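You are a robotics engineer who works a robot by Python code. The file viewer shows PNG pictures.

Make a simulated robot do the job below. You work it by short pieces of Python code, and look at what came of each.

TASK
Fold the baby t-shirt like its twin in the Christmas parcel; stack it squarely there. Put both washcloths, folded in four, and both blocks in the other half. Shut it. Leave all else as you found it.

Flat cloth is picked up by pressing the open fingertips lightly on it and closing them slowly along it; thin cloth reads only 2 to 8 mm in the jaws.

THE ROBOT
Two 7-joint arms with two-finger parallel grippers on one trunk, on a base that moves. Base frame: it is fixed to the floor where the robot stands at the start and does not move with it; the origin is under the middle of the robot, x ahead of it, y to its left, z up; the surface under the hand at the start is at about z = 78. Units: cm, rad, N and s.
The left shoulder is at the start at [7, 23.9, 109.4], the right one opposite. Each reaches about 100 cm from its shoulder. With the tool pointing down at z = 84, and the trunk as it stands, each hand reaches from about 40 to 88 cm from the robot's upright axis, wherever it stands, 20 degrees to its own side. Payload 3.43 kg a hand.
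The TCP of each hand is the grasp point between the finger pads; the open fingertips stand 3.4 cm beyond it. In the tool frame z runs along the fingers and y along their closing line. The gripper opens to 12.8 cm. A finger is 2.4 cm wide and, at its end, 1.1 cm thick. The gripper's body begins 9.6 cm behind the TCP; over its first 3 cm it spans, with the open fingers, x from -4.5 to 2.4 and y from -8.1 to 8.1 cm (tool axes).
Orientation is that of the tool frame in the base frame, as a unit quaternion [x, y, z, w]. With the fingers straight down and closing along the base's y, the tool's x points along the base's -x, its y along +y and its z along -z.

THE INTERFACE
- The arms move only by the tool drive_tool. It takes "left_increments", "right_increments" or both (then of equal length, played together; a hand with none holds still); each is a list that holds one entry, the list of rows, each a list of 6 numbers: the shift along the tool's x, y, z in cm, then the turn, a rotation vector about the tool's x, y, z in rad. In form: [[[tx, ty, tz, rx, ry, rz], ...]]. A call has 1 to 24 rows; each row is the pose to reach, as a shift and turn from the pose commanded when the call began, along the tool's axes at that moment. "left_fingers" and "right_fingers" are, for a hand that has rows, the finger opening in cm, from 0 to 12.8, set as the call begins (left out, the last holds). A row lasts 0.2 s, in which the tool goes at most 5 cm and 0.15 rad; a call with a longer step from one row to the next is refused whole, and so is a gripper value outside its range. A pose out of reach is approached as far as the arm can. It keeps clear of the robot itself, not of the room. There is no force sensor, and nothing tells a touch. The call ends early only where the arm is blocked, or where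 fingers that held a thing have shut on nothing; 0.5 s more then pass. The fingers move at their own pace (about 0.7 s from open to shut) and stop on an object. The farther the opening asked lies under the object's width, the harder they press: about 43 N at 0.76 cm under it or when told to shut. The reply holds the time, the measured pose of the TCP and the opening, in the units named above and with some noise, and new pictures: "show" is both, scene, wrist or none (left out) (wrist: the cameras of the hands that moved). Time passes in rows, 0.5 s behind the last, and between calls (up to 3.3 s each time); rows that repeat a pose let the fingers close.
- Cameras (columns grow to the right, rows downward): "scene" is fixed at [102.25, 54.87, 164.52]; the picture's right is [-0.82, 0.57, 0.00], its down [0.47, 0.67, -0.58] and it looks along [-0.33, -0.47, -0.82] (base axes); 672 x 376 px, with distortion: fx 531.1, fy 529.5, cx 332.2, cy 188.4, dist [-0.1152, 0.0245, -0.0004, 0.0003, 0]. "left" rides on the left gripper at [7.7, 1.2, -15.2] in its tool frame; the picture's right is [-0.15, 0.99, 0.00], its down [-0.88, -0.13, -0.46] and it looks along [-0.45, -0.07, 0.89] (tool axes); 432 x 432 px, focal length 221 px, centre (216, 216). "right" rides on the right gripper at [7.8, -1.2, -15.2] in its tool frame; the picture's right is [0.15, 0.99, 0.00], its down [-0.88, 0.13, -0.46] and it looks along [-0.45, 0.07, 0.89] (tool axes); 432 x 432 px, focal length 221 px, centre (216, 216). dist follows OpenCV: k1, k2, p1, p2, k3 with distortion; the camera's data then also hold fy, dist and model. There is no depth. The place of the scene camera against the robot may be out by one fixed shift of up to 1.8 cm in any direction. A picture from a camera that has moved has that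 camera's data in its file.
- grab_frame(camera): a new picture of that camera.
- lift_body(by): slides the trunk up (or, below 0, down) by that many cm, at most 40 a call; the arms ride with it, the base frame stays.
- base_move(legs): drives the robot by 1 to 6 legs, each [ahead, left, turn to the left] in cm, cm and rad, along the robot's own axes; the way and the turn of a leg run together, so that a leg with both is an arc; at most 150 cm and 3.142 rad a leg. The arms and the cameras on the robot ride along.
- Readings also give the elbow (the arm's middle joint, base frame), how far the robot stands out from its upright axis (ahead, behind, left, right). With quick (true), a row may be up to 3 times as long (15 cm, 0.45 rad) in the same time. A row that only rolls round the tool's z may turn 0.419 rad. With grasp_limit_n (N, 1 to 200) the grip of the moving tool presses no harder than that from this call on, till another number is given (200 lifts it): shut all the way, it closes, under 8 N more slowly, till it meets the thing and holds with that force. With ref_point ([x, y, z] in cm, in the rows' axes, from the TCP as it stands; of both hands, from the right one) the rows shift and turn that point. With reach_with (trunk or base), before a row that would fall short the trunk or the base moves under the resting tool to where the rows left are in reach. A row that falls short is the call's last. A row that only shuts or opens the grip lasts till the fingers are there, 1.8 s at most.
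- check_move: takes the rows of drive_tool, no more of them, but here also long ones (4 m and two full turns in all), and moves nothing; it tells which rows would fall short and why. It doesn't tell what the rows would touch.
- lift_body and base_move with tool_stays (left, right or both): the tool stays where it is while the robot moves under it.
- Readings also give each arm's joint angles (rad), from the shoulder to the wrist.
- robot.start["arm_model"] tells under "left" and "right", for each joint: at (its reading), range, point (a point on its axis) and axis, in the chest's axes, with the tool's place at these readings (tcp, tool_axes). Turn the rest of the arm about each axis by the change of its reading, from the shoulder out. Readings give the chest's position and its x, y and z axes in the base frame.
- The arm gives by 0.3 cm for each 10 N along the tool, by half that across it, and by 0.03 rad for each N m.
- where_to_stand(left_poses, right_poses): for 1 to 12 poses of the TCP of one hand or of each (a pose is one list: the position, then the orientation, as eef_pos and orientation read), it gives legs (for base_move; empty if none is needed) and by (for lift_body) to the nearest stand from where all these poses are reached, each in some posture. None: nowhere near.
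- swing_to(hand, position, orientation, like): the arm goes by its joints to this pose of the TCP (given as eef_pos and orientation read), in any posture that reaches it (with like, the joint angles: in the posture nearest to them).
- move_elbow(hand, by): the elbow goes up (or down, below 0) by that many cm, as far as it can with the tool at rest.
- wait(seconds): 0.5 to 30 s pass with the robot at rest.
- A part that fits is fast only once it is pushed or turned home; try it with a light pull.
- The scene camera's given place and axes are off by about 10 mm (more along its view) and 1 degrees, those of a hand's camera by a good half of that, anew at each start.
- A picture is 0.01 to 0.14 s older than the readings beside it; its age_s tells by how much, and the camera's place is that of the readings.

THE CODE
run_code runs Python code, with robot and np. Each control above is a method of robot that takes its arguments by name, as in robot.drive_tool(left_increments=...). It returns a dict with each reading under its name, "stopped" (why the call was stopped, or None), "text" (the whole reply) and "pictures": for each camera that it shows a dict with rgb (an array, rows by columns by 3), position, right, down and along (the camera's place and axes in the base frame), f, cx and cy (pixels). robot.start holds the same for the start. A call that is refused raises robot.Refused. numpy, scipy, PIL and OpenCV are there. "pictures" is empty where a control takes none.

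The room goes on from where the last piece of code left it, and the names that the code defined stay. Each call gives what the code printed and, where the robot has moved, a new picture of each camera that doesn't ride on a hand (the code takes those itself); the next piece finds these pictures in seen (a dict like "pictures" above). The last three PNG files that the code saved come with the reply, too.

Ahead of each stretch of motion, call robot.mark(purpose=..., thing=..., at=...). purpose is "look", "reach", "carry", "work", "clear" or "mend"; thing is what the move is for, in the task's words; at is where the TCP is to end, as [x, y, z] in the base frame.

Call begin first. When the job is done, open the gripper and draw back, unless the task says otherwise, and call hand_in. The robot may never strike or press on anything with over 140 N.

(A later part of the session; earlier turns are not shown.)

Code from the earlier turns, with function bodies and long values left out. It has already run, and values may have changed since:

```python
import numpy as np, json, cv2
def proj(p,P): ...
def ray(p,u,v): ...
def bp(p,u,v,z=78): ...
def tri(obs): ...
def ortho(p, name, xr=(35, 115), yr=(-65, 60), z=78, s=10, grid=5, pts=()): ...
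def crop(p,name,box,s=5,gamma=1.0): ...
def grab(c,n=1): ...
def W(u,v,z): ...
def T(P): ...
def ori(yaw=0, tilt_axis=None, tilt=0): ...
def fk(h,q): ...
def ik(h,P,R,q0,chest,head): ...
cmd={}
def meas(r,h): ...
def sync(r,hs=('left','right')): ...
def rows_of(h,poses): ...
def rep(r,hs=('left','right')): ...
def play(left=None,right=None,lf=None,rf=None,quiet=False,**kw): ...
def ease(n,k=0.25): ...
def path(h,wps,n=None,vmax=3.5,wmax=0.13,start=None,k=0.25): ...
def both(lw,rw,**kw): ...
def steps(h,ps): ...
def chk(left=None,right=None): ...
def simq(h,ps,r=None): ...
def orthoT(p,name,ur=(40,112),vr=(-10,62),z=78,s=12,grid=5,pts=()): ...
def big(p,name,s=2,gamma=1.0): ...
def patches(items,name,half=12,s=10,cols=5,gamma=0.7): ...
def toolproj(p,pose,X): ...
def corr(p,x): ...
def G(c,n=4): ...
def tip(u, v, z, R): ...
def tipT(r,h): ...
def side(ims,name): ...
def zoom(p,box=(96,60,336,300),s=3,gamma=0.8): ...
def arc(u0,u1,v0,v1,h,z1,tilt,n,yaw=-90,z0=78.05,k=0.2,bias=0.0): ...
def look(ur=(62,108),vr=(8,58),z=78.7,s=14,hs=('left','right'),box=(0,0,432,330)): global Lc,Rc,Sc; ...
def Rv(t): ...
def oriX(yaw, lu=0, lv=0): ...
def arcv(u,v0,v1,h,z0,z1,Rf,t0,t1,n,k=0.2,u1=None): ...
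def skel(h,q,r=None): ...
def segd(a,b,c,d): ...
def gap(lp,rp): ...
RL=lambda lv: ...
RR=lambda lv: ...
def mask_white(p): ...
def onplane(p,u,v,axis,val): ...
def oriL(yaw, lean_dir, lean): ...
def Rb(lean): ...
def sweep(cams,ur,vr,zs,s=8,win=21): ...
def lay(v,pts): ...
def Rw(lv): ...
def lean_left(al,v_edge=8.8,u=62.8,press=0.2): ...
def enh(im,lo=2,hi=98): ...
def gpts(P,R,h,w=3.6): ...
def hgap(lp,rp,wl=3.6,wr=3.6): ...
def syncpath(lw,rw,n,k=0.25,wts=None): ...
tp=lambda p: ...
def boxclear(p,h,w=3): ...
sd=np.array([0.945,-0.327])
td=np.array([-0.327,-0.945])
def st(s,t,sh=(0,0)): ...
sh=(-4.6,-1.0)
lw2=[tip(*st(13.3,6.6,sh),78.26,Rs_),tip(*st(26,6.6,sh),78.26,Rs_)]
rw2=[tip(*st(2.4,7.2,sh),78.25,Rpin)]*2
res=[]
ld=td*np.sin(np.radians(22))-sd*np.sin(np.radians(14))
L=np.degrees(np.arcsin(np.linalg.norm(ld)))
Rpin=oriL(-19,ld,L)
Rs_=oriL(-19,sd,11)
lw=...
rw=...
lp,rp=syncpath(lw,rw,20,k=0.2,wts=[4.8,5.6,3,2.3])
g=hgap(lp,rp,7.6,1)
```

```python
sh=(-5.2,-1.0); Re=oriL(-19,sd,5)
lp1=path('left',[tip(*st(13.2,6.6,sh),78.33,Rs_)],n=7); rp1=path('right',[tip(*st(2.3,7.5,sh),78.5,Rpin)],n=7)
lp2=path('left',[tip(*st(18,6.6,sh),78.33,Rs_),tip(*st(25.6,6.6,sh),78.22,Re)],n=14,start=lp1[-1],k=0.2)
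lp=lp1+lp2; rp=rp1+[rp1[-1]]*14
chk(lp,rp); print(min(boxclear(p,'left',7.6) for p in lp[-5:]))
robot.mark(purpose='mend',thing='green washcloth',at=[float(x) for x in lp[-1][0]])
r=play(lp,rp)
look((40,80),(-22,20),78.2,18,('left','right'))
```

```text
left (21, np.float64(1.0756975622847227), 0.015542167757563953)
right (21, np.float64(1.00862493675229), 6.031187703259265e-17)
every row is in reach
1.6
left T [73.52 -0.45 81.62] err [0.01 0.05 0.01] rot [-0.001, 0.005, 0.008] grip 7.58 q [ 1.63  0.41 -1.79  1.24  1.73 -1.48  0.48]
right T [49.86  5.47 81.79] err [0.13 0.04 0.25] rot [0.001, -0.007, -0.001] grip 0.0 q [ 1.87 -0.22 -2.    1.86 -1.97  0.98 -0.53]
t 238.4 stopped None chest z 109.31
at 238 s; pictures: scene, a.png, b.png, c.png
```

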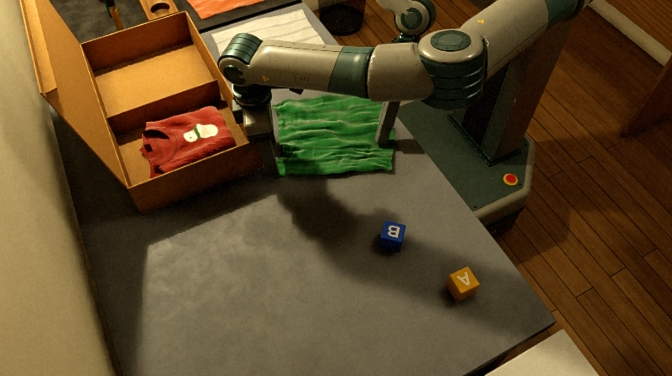

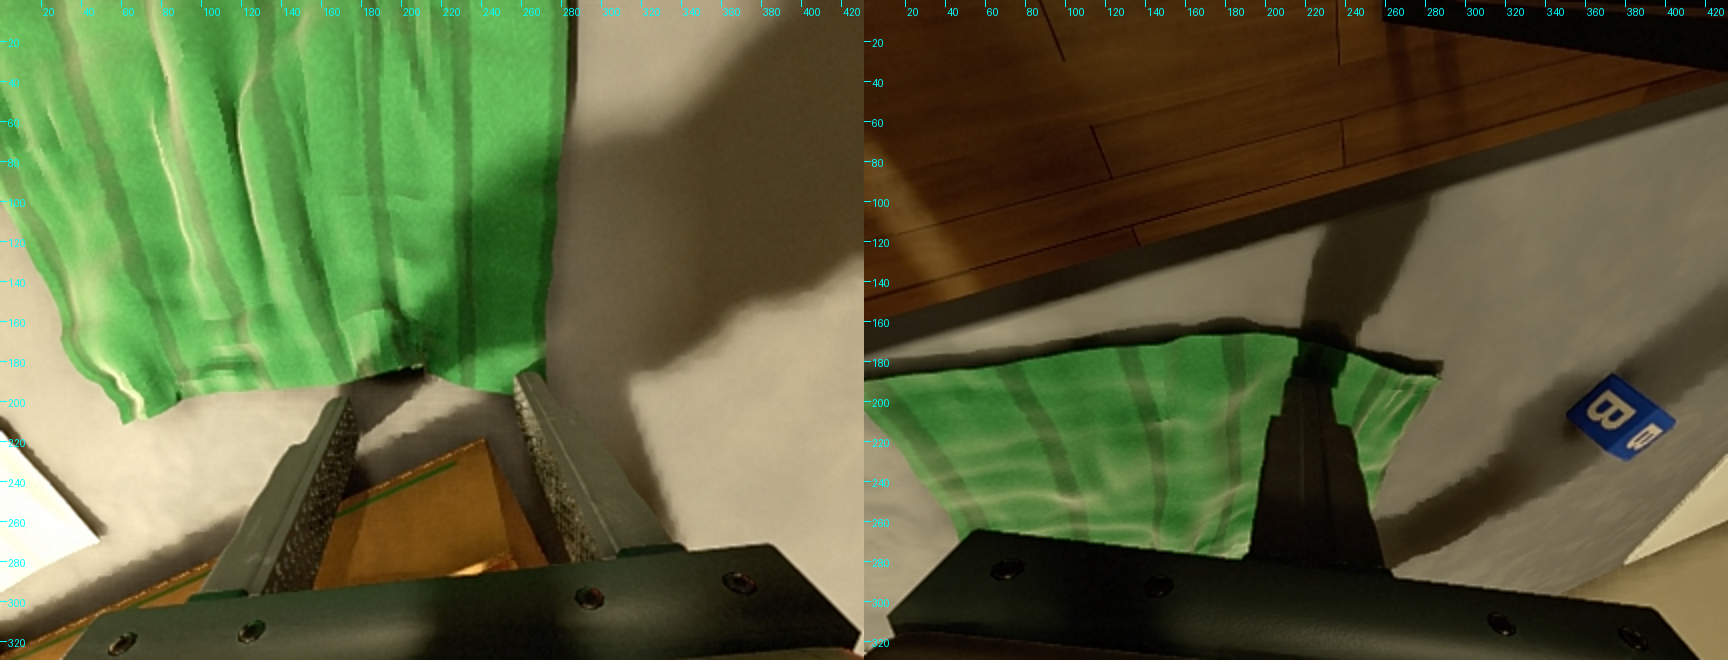

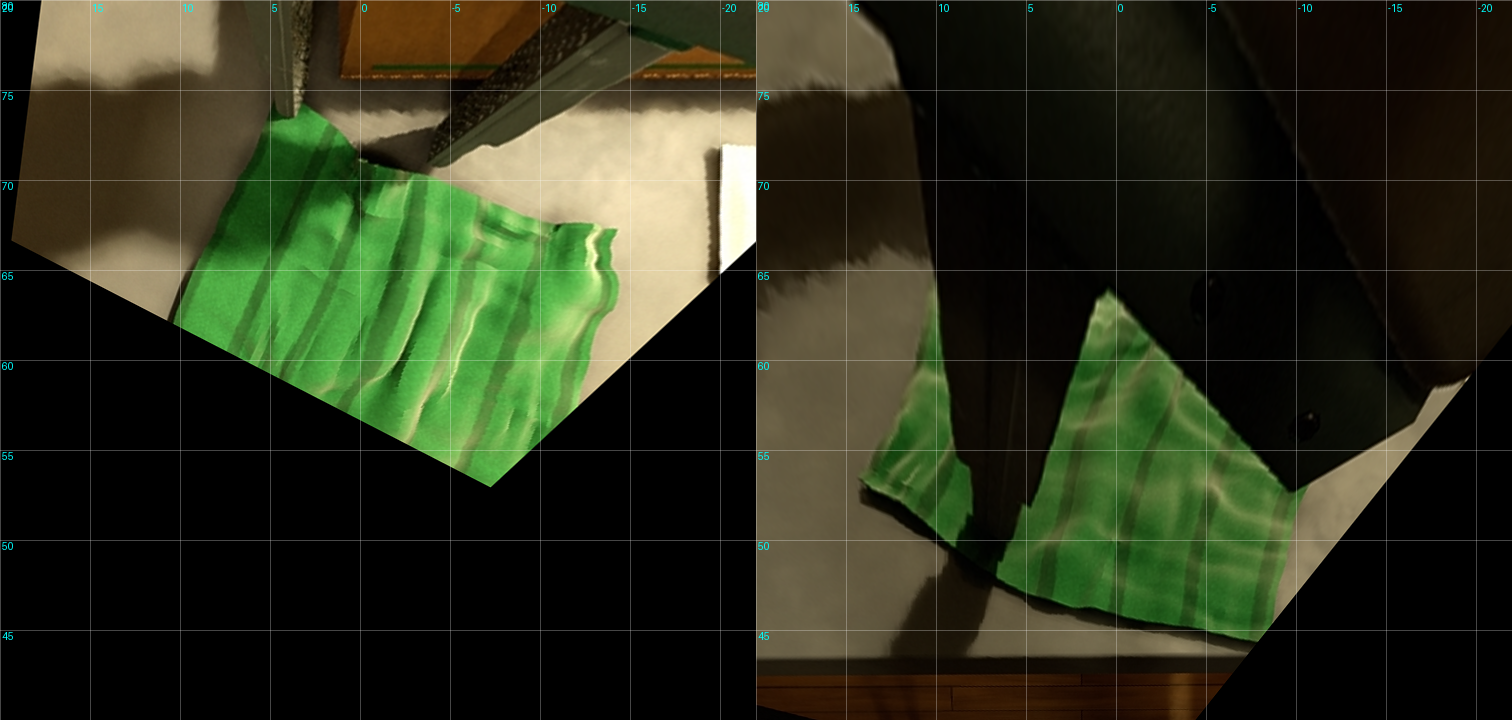

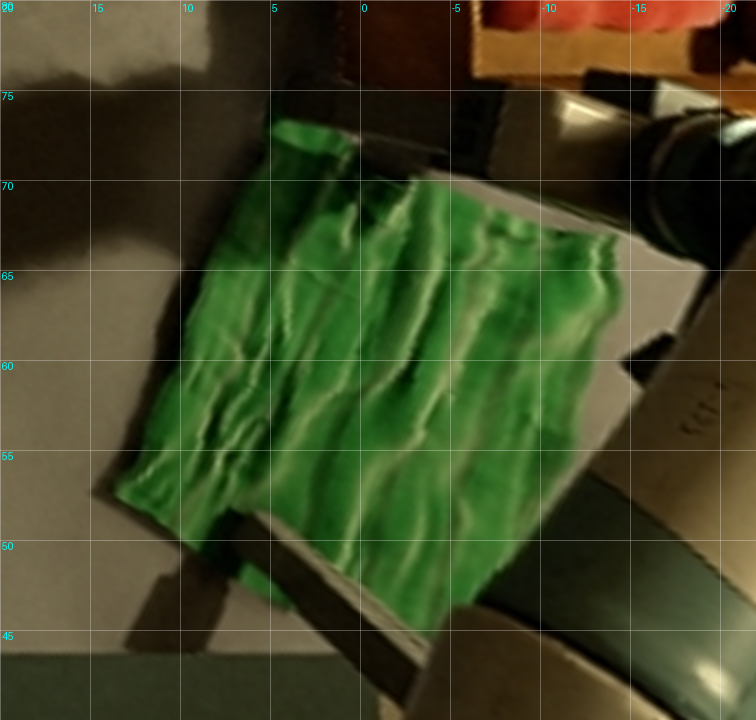

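```python
Rm=ori(-111)
lw=[tip(73.1,-0.3,80.3,Re),tip(71.5,3.5,84.5,oriL(-42,sd,5)),tip(67.5,7.5,85.5,oriL(-80,sd,3)),tip(64,6.6,83.5,Rm)]
rw=[tip(51.0,5.8,80.6,Rpin),tip(51.5,-2,84.5,oriL(-42,ld,20)),tip(54.5,-8.5,85.5,oriL(-80,ld,10)),tip(57.4,-9,83.5,Rm)]
lp,rp=syncpath(lw,rw,20,k=0.2,wts=[1.8,4,5,4.4])
chk(lp,rp); g=hgap(lp,rp,6,3.8); print(g,np.round(gap(lp,rp),1).min(0),min(boxclear(p,'left',7.6) for p in lp[:8]))
assert g.min()>2.0
robot.mark(purpose='reach',thing='green washcloth',at=[float(x) for x in lp[-1][0]])
r=play(lp,rp,lf=3.8,rf=3.8); sync(r)
look((40,80),(-22,20),78.2,18,('left','right'))
```

```text
left (20, np.float64(1.6163014285349129), 0.12618074782301664)
right (20, np.float64(2.458501934528088), 0.1301470701110447)
every row is in reach
[13.6 13.6 13.4 13.1 11.2 10.  10.9  9.2  8.5  9.2  8.5  6.8  7.   7.3  4.   2.9  2.9  2.5  2.1  1.9] [16.9 16.9 16.9 16.9] 1.6
Traceback (most recent call last):
  File "code107", line 6, in <module>
    assert g.min()>2.0
           ^^^^^^^^^^^
AssertionError
at 238 s; pictures: scene
```

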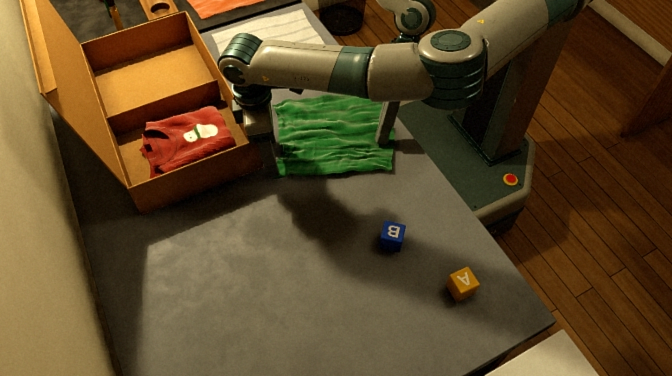

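```python
lw[-1]=tip(64.1,7.1,83.5,Rm); rw[-1]=tip(57.2,-9.6,83.5,Rm); rw[-2]=tip(54.5,-9.3,85.5,oriL(-80,ld,10))
lp,rp=syncpath(lw,rw,20,k=0.2,wts=[1.8,4,5,4.4])
g=hgap(lp,rp,6,3.8); print(g)
assert g.min()>2.0
robot.mark(purpose='reach',thing='green washcloth',at=[float(x) for x in lp[-1][0]])
r=play(lp,rp,lf=3.8,rf=3.8); sync(r)
look((40,80),(-22,20),78.2,18,('left','right'))
```

```text
[13.6 13.6 13.4 13.1 11.2 10.  10.9  9.2  8.6  9.3  8.7  7.2  7.7  7.5  4.5  3.7  3.8  3.5  3.2  3.1]
left T [64.08  7.07 86.9 ] err [-0.02 -0.03  0.  ] rot [0.001, -0.004, 0.002] grip 3.78 q [ 1.7   0.76 -1.72  1.77  1.64 -1.49 -0.93]
right T [57.14 -9.6  86.84] err [-0.06  0.   -0.06] rot [0.001, -0.002, -0.003] grip 3.8 q [ 1.89  0.07 -1.93  1.67 -1.28  1.22  0.29]
t 242.8 stopped None chest z 109.23
at 243 s; pictures: scene, a.png, b.png, c.png
```

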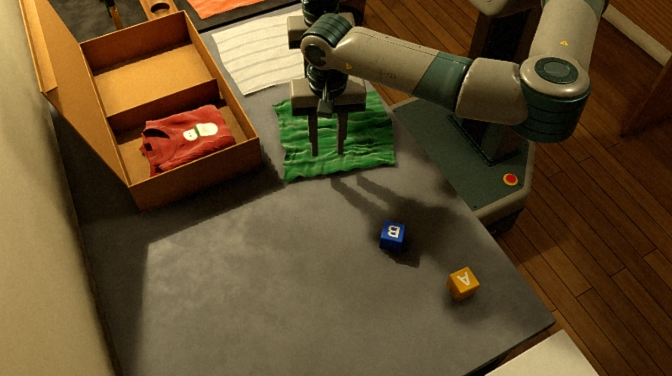

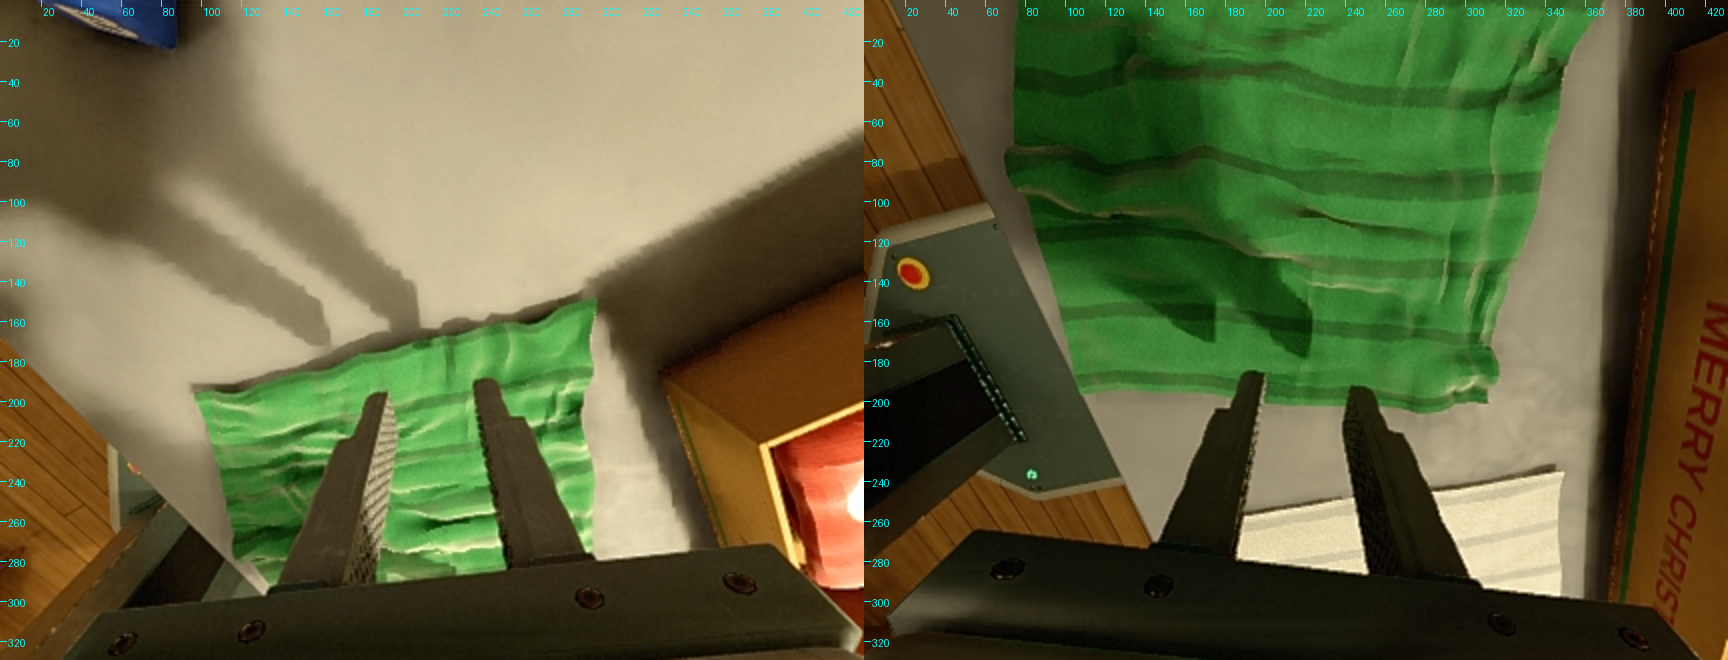

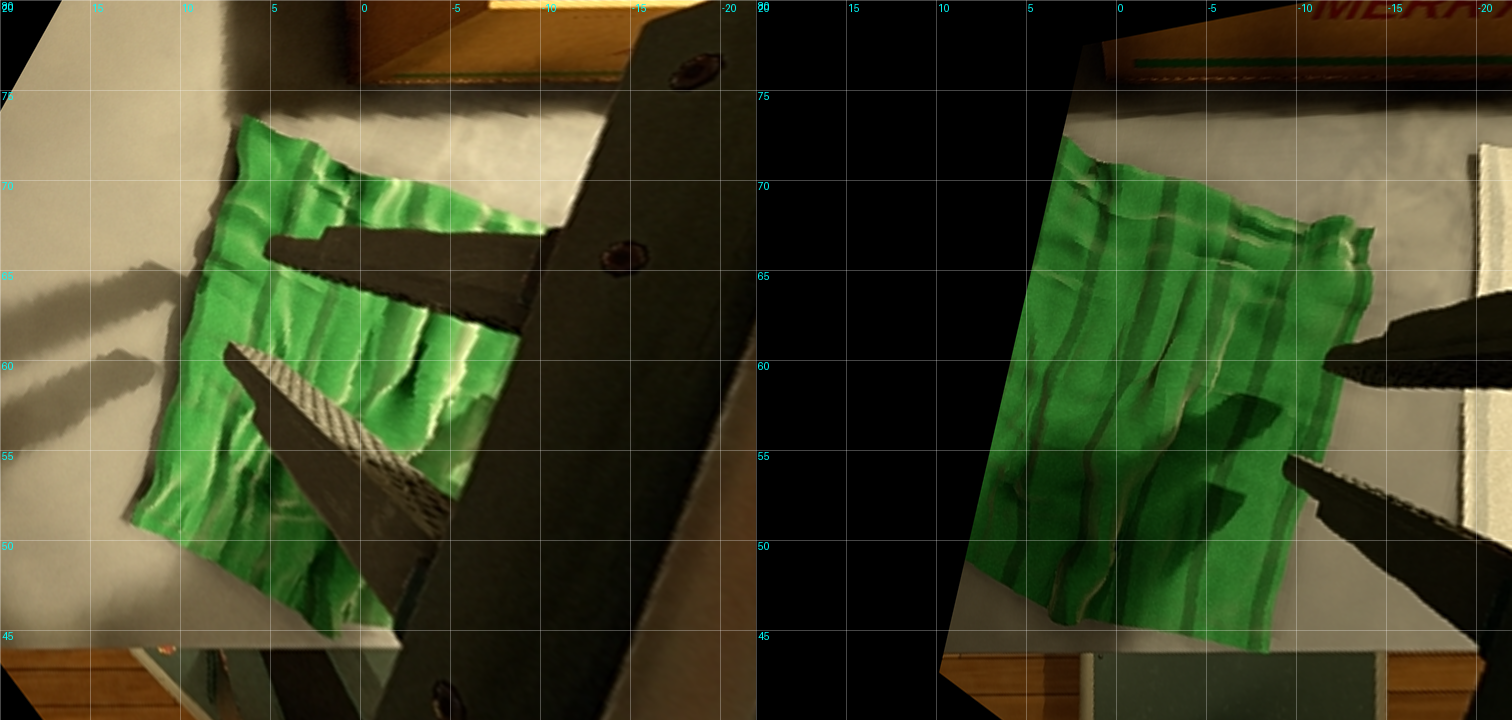

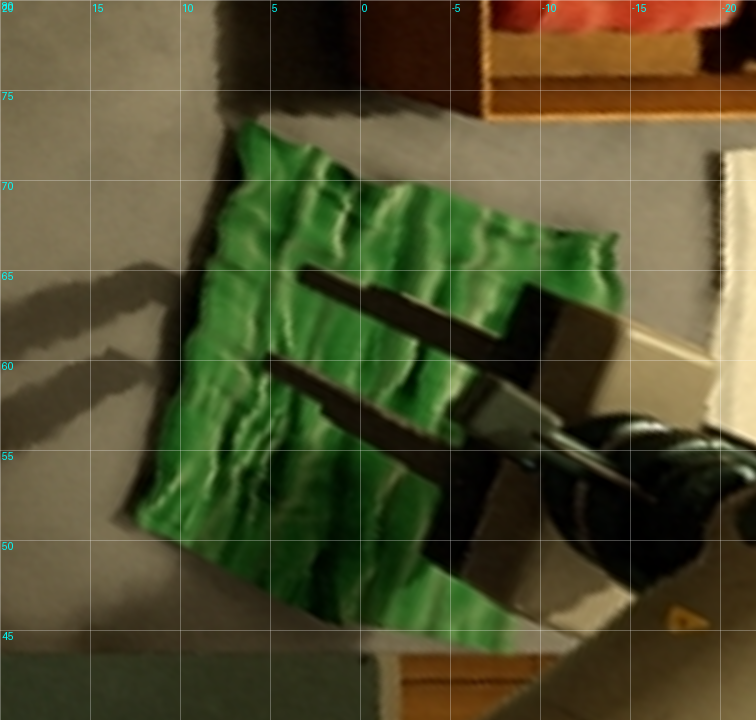

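```python
Rm=ori(-107)
lw=[tip(63.0,7.1,80.3,Rm),tip(62.85,7.1,77.97,Rm)]; rw=[tip(57.2,-9.75,80.3,Rm),tip(57.2,-9.8,77.97,Rm)]
lp,rp=syncpath(lw,rw,7,k=0.25)
print(hgap(lp,rp,3.8,3.8))
robot.mark(purpose='reach',thing='green washcloth',at=[float(x) for x in lp[-1][0]])
r=play(lp,rp)
r=play([cmd['left']]*8,[cmd['right']]*8,lf=0,rf=0,grasp_limit_n=7)
look((40,80),(-22,20),78.2,18,('left','right'))
```

```text
[3.  2.9 2.8 2.8 2.8 2.8 2.8]
left T [62.82  7.11 81.51] err [-0.03  0.01  0.14] rot [0.002, 0.001, 0.001] grip 3.78 q [ 1.63  0.77 -1.76  1.8   1.57 -1.42 -0.83]
right T [57.21 -9.77 81.53] err [0.01 0.03 0.16] rot [-0.002, -0.001, 0.0] grip 3.8 q [ 1.8   0.06 -1.98  1.66 -1.36  1.17  0.24]
t 244.8 stopped None chest z 109.28
left T [62.83  7.09 81.51] err [-0.02 -0.01  0.14] rot [0.0, 0.0, 0.001] grip 0.22 q [ 1.62  0.77 -1.76  1.8   1.57 -1.42 -0.83]
right T [57.22 -9.75 81.53] err [0.02 0.05 0.16] rot [-0.003, 0.0, 0.001] grip 0.21 q [ 1.8   0.06 -1.98  1.66 -1.36  1.17  0.23]
t 248.8 stopped None chest z 109.28
at 249 s; pictures: scene, a.png, b.png, c.png
```

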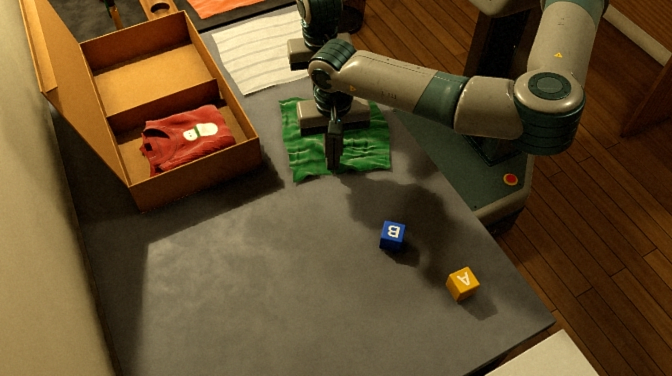

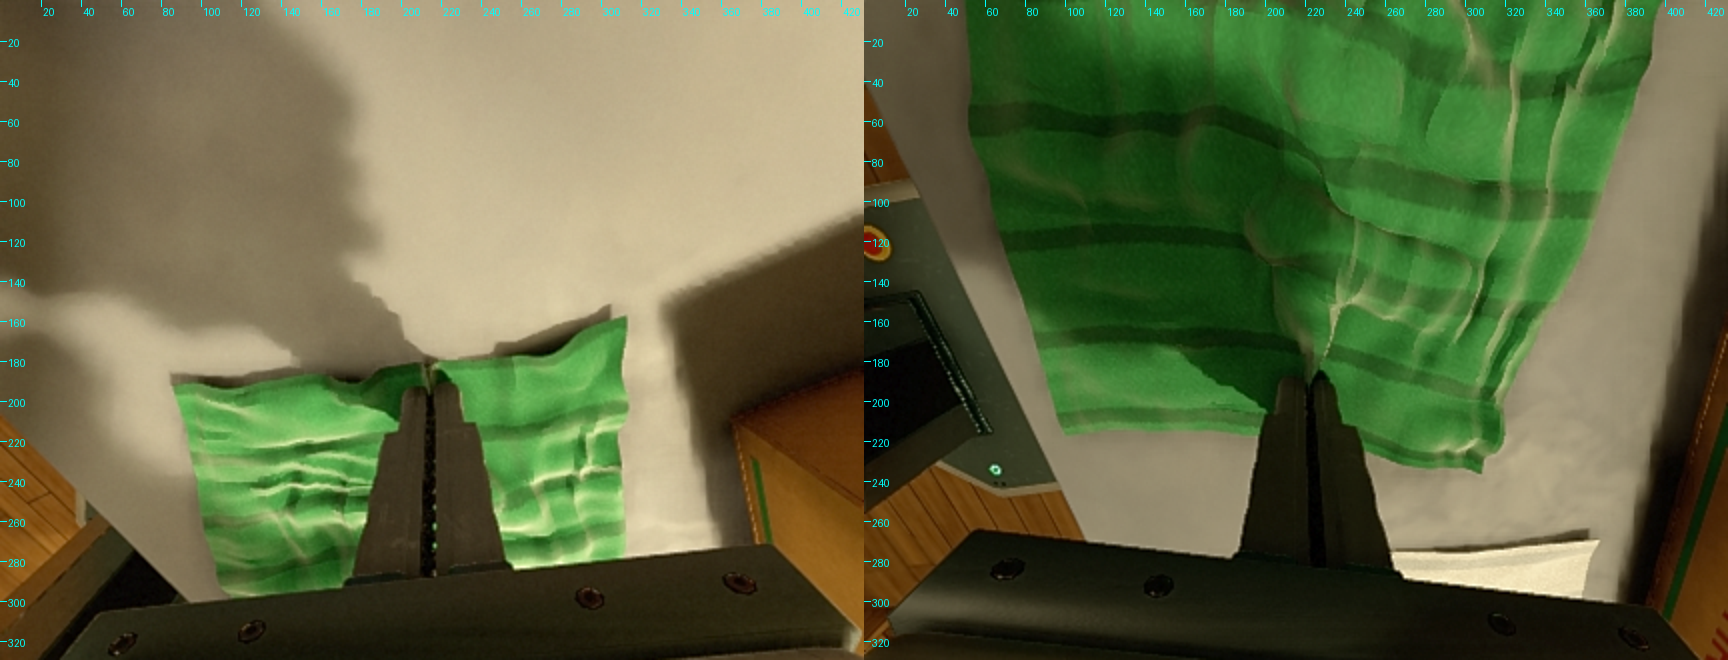

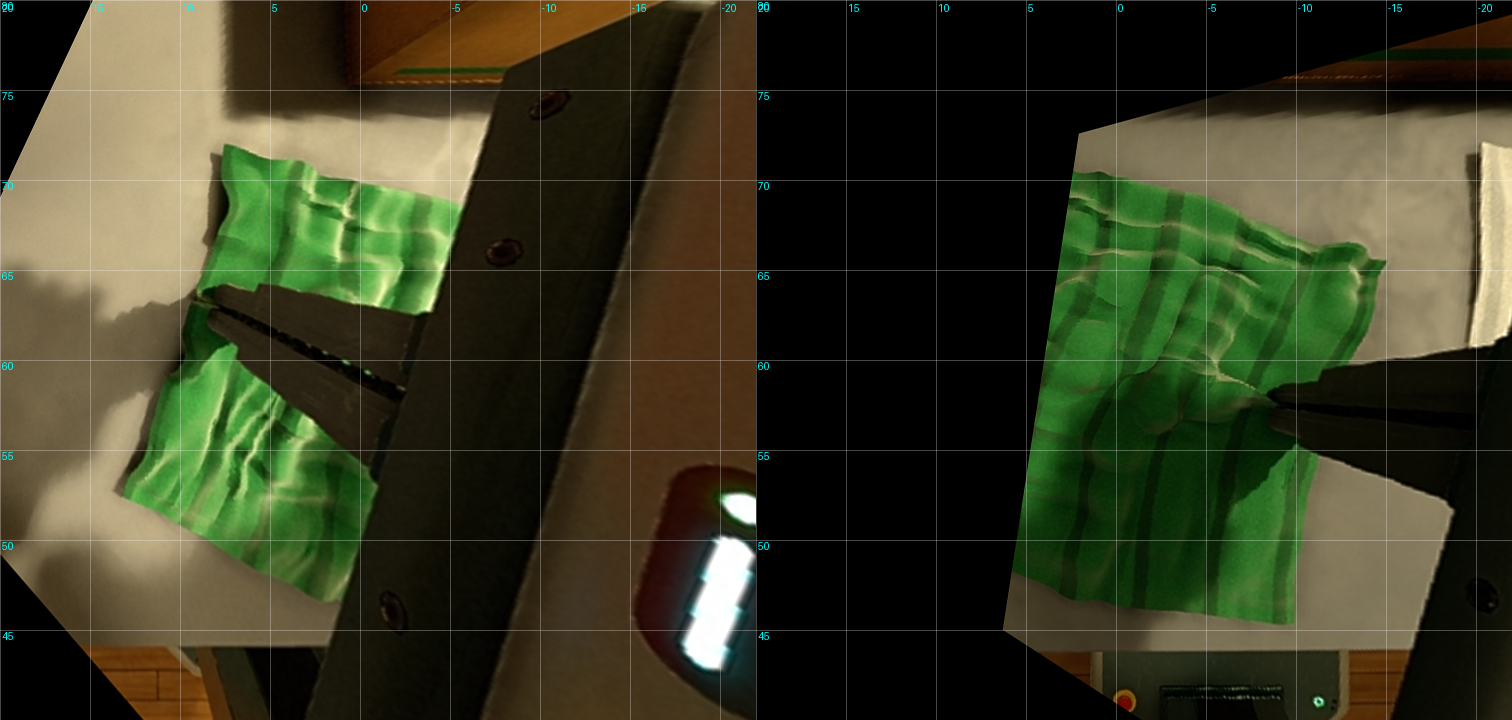

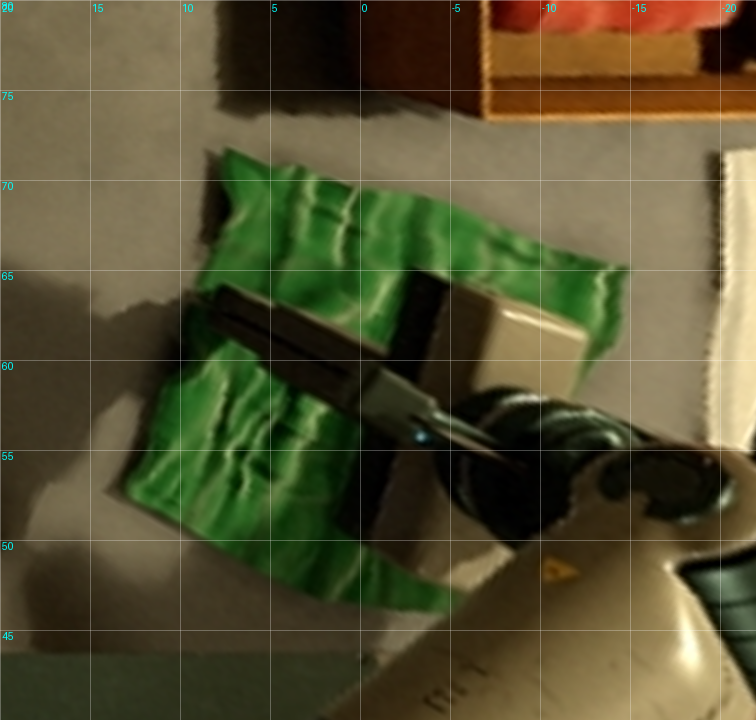

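```python
def dirs(th):
    a=np.radians(th); return np.array([np.cos(a),np.sin(a)]),np.array([-np.sin(a),np.cos(a)])   # across the strip, along it (to the left)
def blend(h,target,n=12): return path(h,[target],n=n)
for th in (-18,-30,-45):
  for c in ((60,-1),):
    for ln in (0,5,8):
        a,b=dirs(th); c=np.array(c,float)
        Lp=tip(*(c-6*a),78,oriL(th,-a,ln) if ln else ori(th)); Rp_=tip(*(c+6*a),78,oriL(th-180,a,ln) if ln else ori(th-180))
        l_,r_=blend('left',Lp,6),blend('right',Rp_,6)
        ql,qr=simq('left',l_)[-1],simq('right',r_)[-1]
        print(th,ln,hgap([Lp],[Rp_],3.8,3.8),np.round(gap(l_,r_)[-1],1),np.round(ql[[1,3,5,6,7]],2),np.round(qr[[1,3,5,6,7]],2),boxclear(Rp_,'right'))
```

```text
-18 0 [3.] [11.9 12.  11.9 12. ] [ 0.72  2.07 -1.42  1.03  0.  ] [-0.18  1.13  1.19  1.48  0.  ] 7.0
-18 5 [5.3] [16.3 16.7 16.3 14.3] [ 0.76  2.14 -1.4   1.08  0.  ] [-0.18  1.04  1.24  1.39  0.  ] 5.9
-18 8 [6.7] [18.8 19.3 18.8 15.6] [ 0.78  2.19 -1.4   1.11  0.  ] [-0.18  0.99  1.28  1.33  0.  ] 5.3
-30 0 [3.] [12. 12. 12. 12.] [ 0.75  2.06 -1.42  0.78  0.  ] [-0.16  1.19  1.15  1.71  0.  ] 5.8
-30 5 [5.3] [16.7 16.6 16.6 14.3] [ 0.79  2.13 -1.38  0.82  0.  ] [-0.14  1.13  1.18  1.62  0.  ] 4.9
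-30 8 [6.7] [19.5 19.3 19.3 15.6] [ 0.82  2.17 -1.36  0.84  0.  ] [-0.13  1.09  1.2   1.57  0.  ] 4.4
-45 0 [3.] [12. 12. 12. 12.] [ 0.77  2.03 -1.42  0.48  0.  ] [-0.14  1.27  1.1   1.99  0.  ] 5.6
-45 5 [5.3] [16.7 16.6 16.6 14.3] [ 0.82  2.09 -1.36  0.49  0.  ] [-0.1   1.24  1.09  1.91  0.  ] 4.8
-45 8 [6.7] [19.5 19.3 19.3 15.6] [ 0.86  2.12 -1.32  0.49  0.  ] [-0.08  1.22  1.09  1.86  0.  ] 4.4
at 249 s; pictures: none, as the robot has not moved
```

```python
def pair(mid,th,sep,z,lean=0):
    # both hands on a fold line, closing across it; lean>0: tops toward the robot's side
    a,b=dirs(th); mid=np.array(mid,float); R=oriL(th-90,-a,lean) if lean else ori(th-90)
    return tip(*(mid+b*sep/2),z,R),tip(*(mid-b*sep/2),z,R)
th=-30; a,b=dirs(th); C=np.array([60,-0.8]); U0=C+7.1*a
ws=[pair((60.1,-1.4),-18.5,18.6,80),pair((62,-2.3),-22,19.7,86),pair(U0,th,20.0,91.3)]
lp,rp=syncpath([w[0] for w in ws],[w[1] for w in ws],13,k=0.25,wts=[3,6,6.5])
chk(lp,rp)
robot.mark(purpose='work',thing='green washcloth',at=[float(x) for x in lp[-1][0]])
r=play(lp,rp,lf=0,rf=0,grasp_limit_n=20)
Lc=G('left');Rc=G('right');Sc=G('scene')
side([zoom(c,(0,0,432,330),2) for c in (Lc,Rc)],'a.png')
zoom(Sc,(240,40,400,190),6,0.7).save('c.png')
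```

```text
left (13, np.float64(1.9891203084398703), 0.034149242958153345)
right (13, np.float64(1.775537217214053), 0.034149242958153345)
every row is in reach
left T [71.16  4.33 94.69] err [ 0.01  0.02 -0.01] rot [-0.001, 0.004, 0.006] grip 0.2 q [ 1.77  0.59 -1.66  1.45  1.74 -1.62 -1.23]
right T [ 61.22 -12.96  94.68] err [ 0.07  0.05 -0.02] rot [0.002, 0.001, -0.0] grip 0.2 q [ 1.97  0.14 -1.89  1.57 -1.16  1.34  0.27]
t 251.8 stopped None chest z 109.27
at 253 s; pictures: scene, a.png, c.png
```

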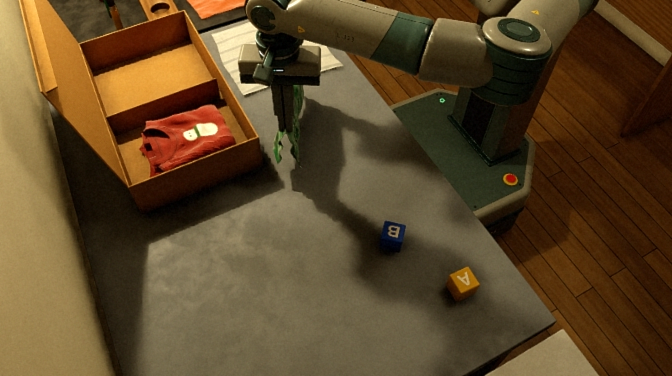

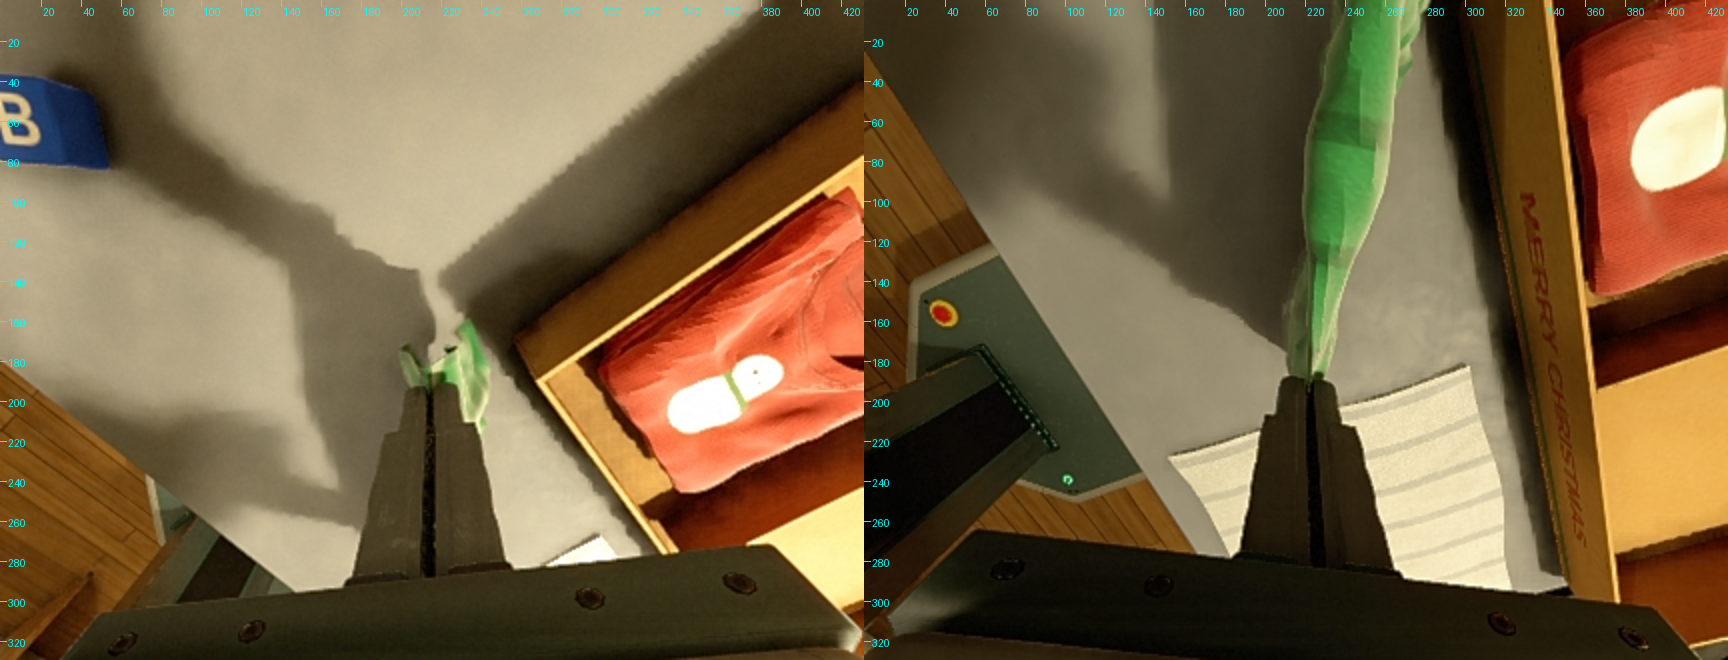

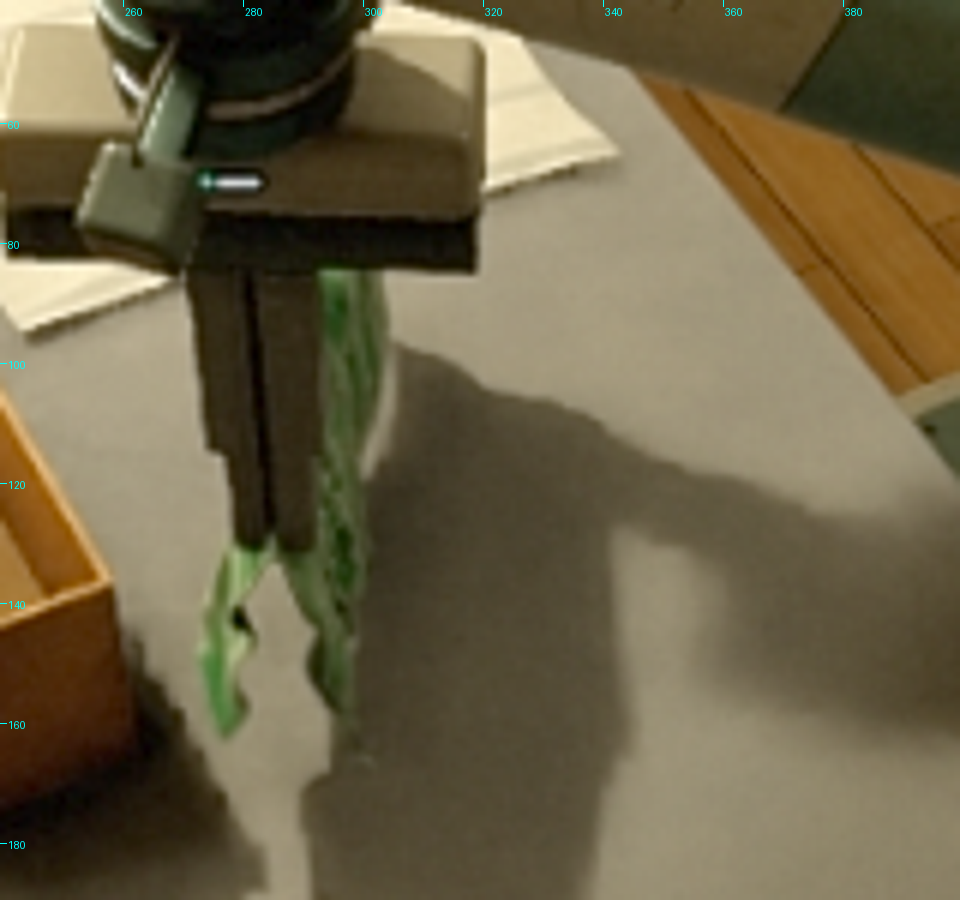

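```python
prof=[(0.9,89.5,1),(4.2,88.4,5),(7.3,86.6,9),(10.7,83.6,14),(13.2,80.8,19),(14.3,79.3,20)]
ws=[pair(U0-d*a,th,20.2,z,t) for d,z,t in prof]
lp,rp=syncpath([w[0] for w in ws],[w[1] for w in ws],17,k=0.22)
chk(lp,rp)
robot.mark(purpose='work',thing='green washcloth',at=[float(x) for x in lp[-1][0]])
r=play(lp,rp)
look((40,80),(-22,20),78.2,18,('left','right'))
```

```text
left (17, np.float64(1.6384205616308682), 0.03326993528154129)
right (17, np.float64(1.6384428398548185), 0.03326993528154129)
every row is in reach
left T [57.76 12.11 82.5 ] err [-0.04 -0.02  0.01] rot [-0.004, 0.008, -0.0] grip 0.21 q [ 1.58  1.11 -1.72  2.17  1.31 -1.16 -0.98]
right T [47.71 -5.29 82.51] err [0.   0.07 0.02] rot [-0.002, -0.002, 0.001] grip 0.2 q [ 1.96 -0.24 -2.03  1.89 -1.55  1.24  1.02]
t 257.4 stopped None chest z 109.33
at 257 s; pictures: scene, a.png, b.png, c.png
```

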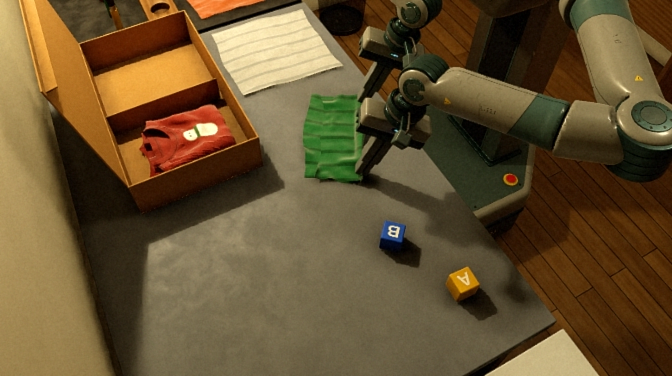

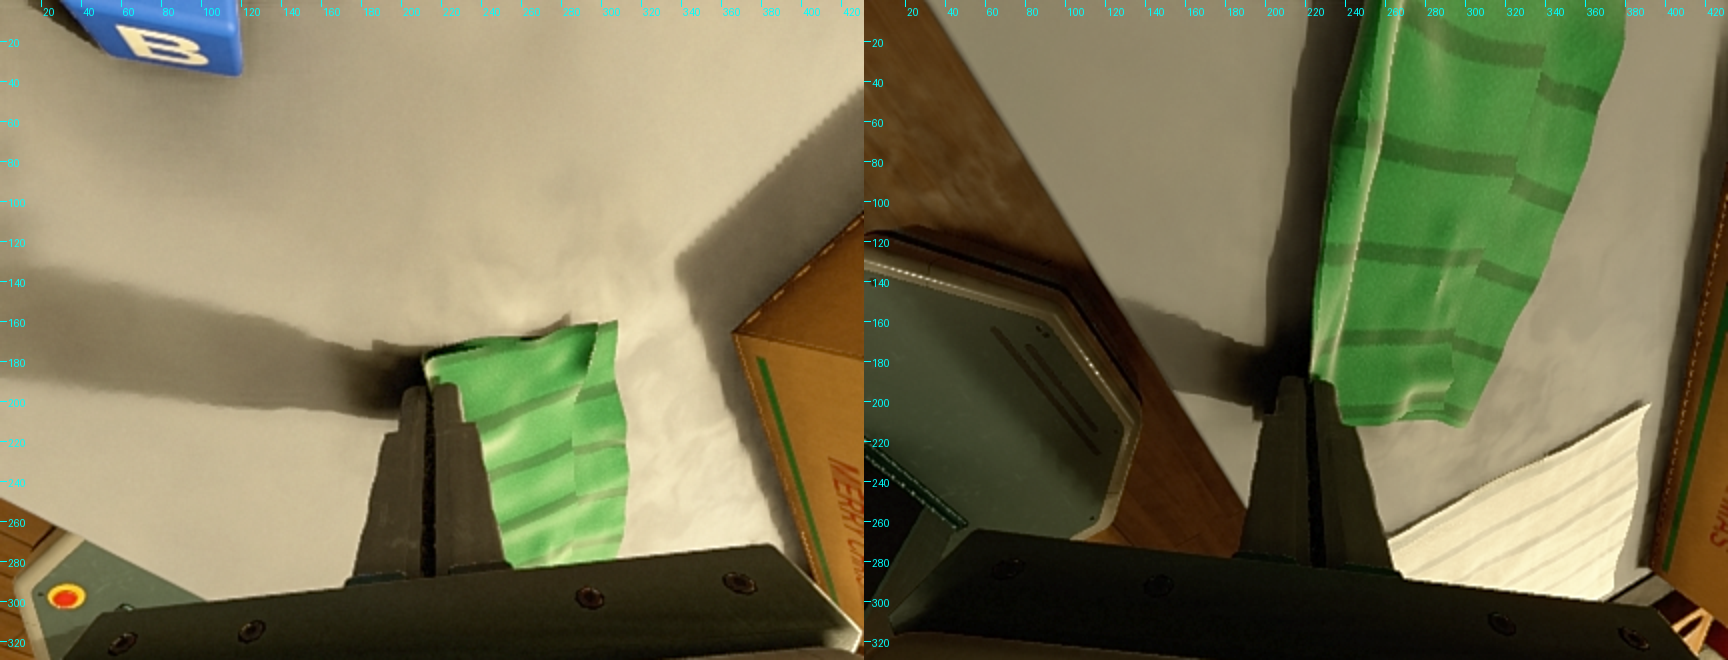

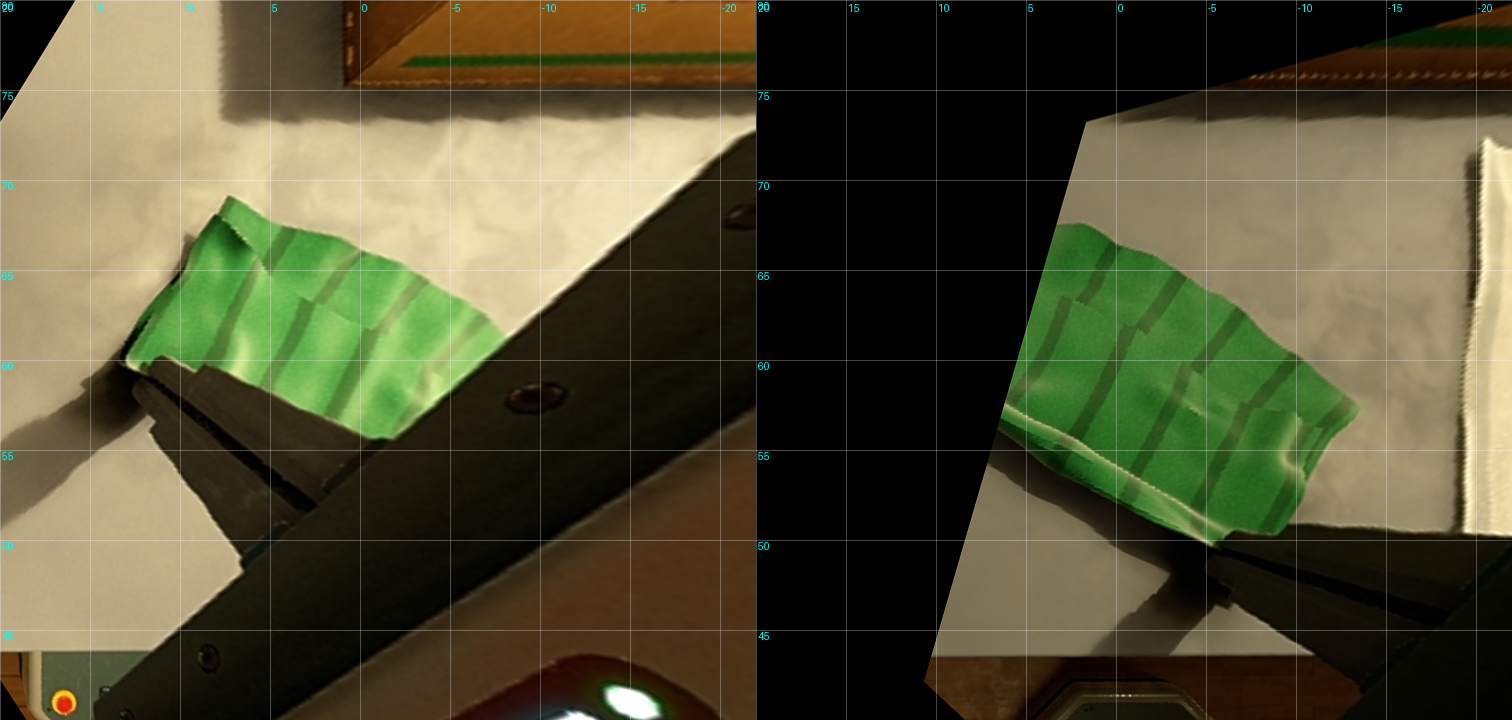

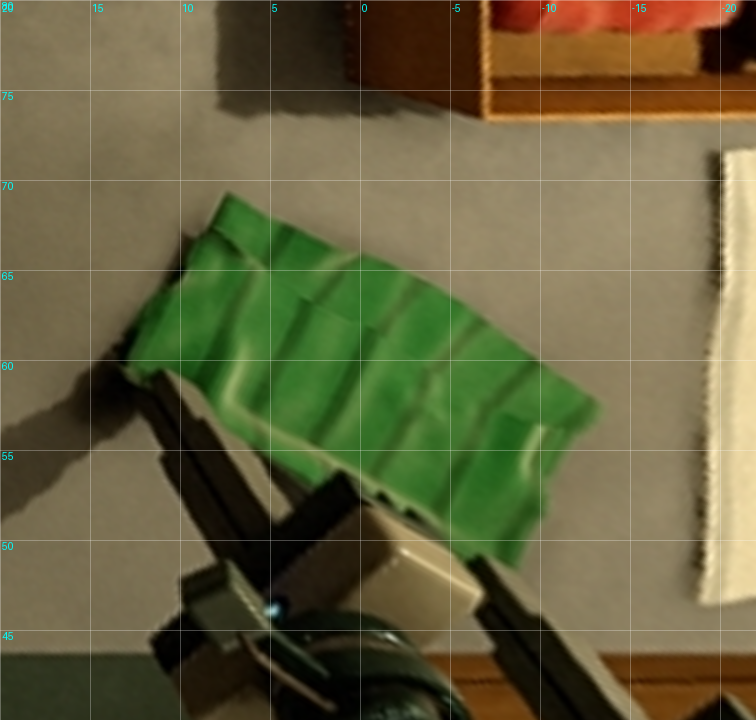

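```python
mid=U0-14.3*a
w1=pair(mid-0.2*a,th,20.2,79.7,20); w2=pair(mid-1.4*a,th,20.2,84.2,16)
Cm=np.array([58.4,0.3]); ln=5
RL=oriL(th,-a,ln); RR=oriL(th-180,a,ln)
lw=[w1[0],w2[0],tip(*(Cm-8*a+6*b),87.5,oriL(th-45,-a,12)),tip(*(Cm-6.5*a),84.5,RL)]
rw=[w1[1],w2[1],tip(*(Cm+3*a-10*b),87.5,oriL(th-135,-b,5)),tip(*(Cm+7*a),84.5,RR)]
lp,rp=syncpath(lw,rw,22,k=0.18,wts=[1.8,2.5,6.3,6.3])
chk(lp,rp); g=hgap(lp,rp,3.8,3.8); print(g,np.round(gap(lp,rp),1).min(0))
assert g.min()>2.0
robot.mark(purpose='reach',thing='green washcloth',at=[float(x) for x in lp[-1][0]])
r=play(lp,rp,lf=3.8,rf=3.8,grasp_limit_n=200)
look((40,80),(-22,20),78.3,18,('left','right'))
```

```text
left (22, np.float64(2.218011693688096), 0.11812033454499539)
right (22, np.float64(2.221855639547431), 0.1259207860649082)
every row is in reach
[5.2 5.2 5.2 5.2 5.3 5.3 4.7 4.2 4.7 6.  8.1 8.5 9.1 8.  6.5 5.5 4.9 5.  5.5 6.1 6.6 6.8] [18.2 18.1 18.1 15.8]
left T [52.52  3.74 87.97] err [0.   0.04 0.08] rot [-0.003, 0.007, -0.004] grip 3.81 q [ 1.72  0.85 -1.68  2.21  1.59 -1.45  0.83]
right T [64.75 -3.27 87.87] err [ 0.03  0.07 -0.02] rot [-0.001, 0.002, 0.002] grip 3.8 q [ 1.84 -0.11 -1.97  1.17 -1.05  1.29  1.67]
t 262.6 stopped None chest z 109.3
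at 263 s; pictures: scene, a.png, b.png, c.png
```

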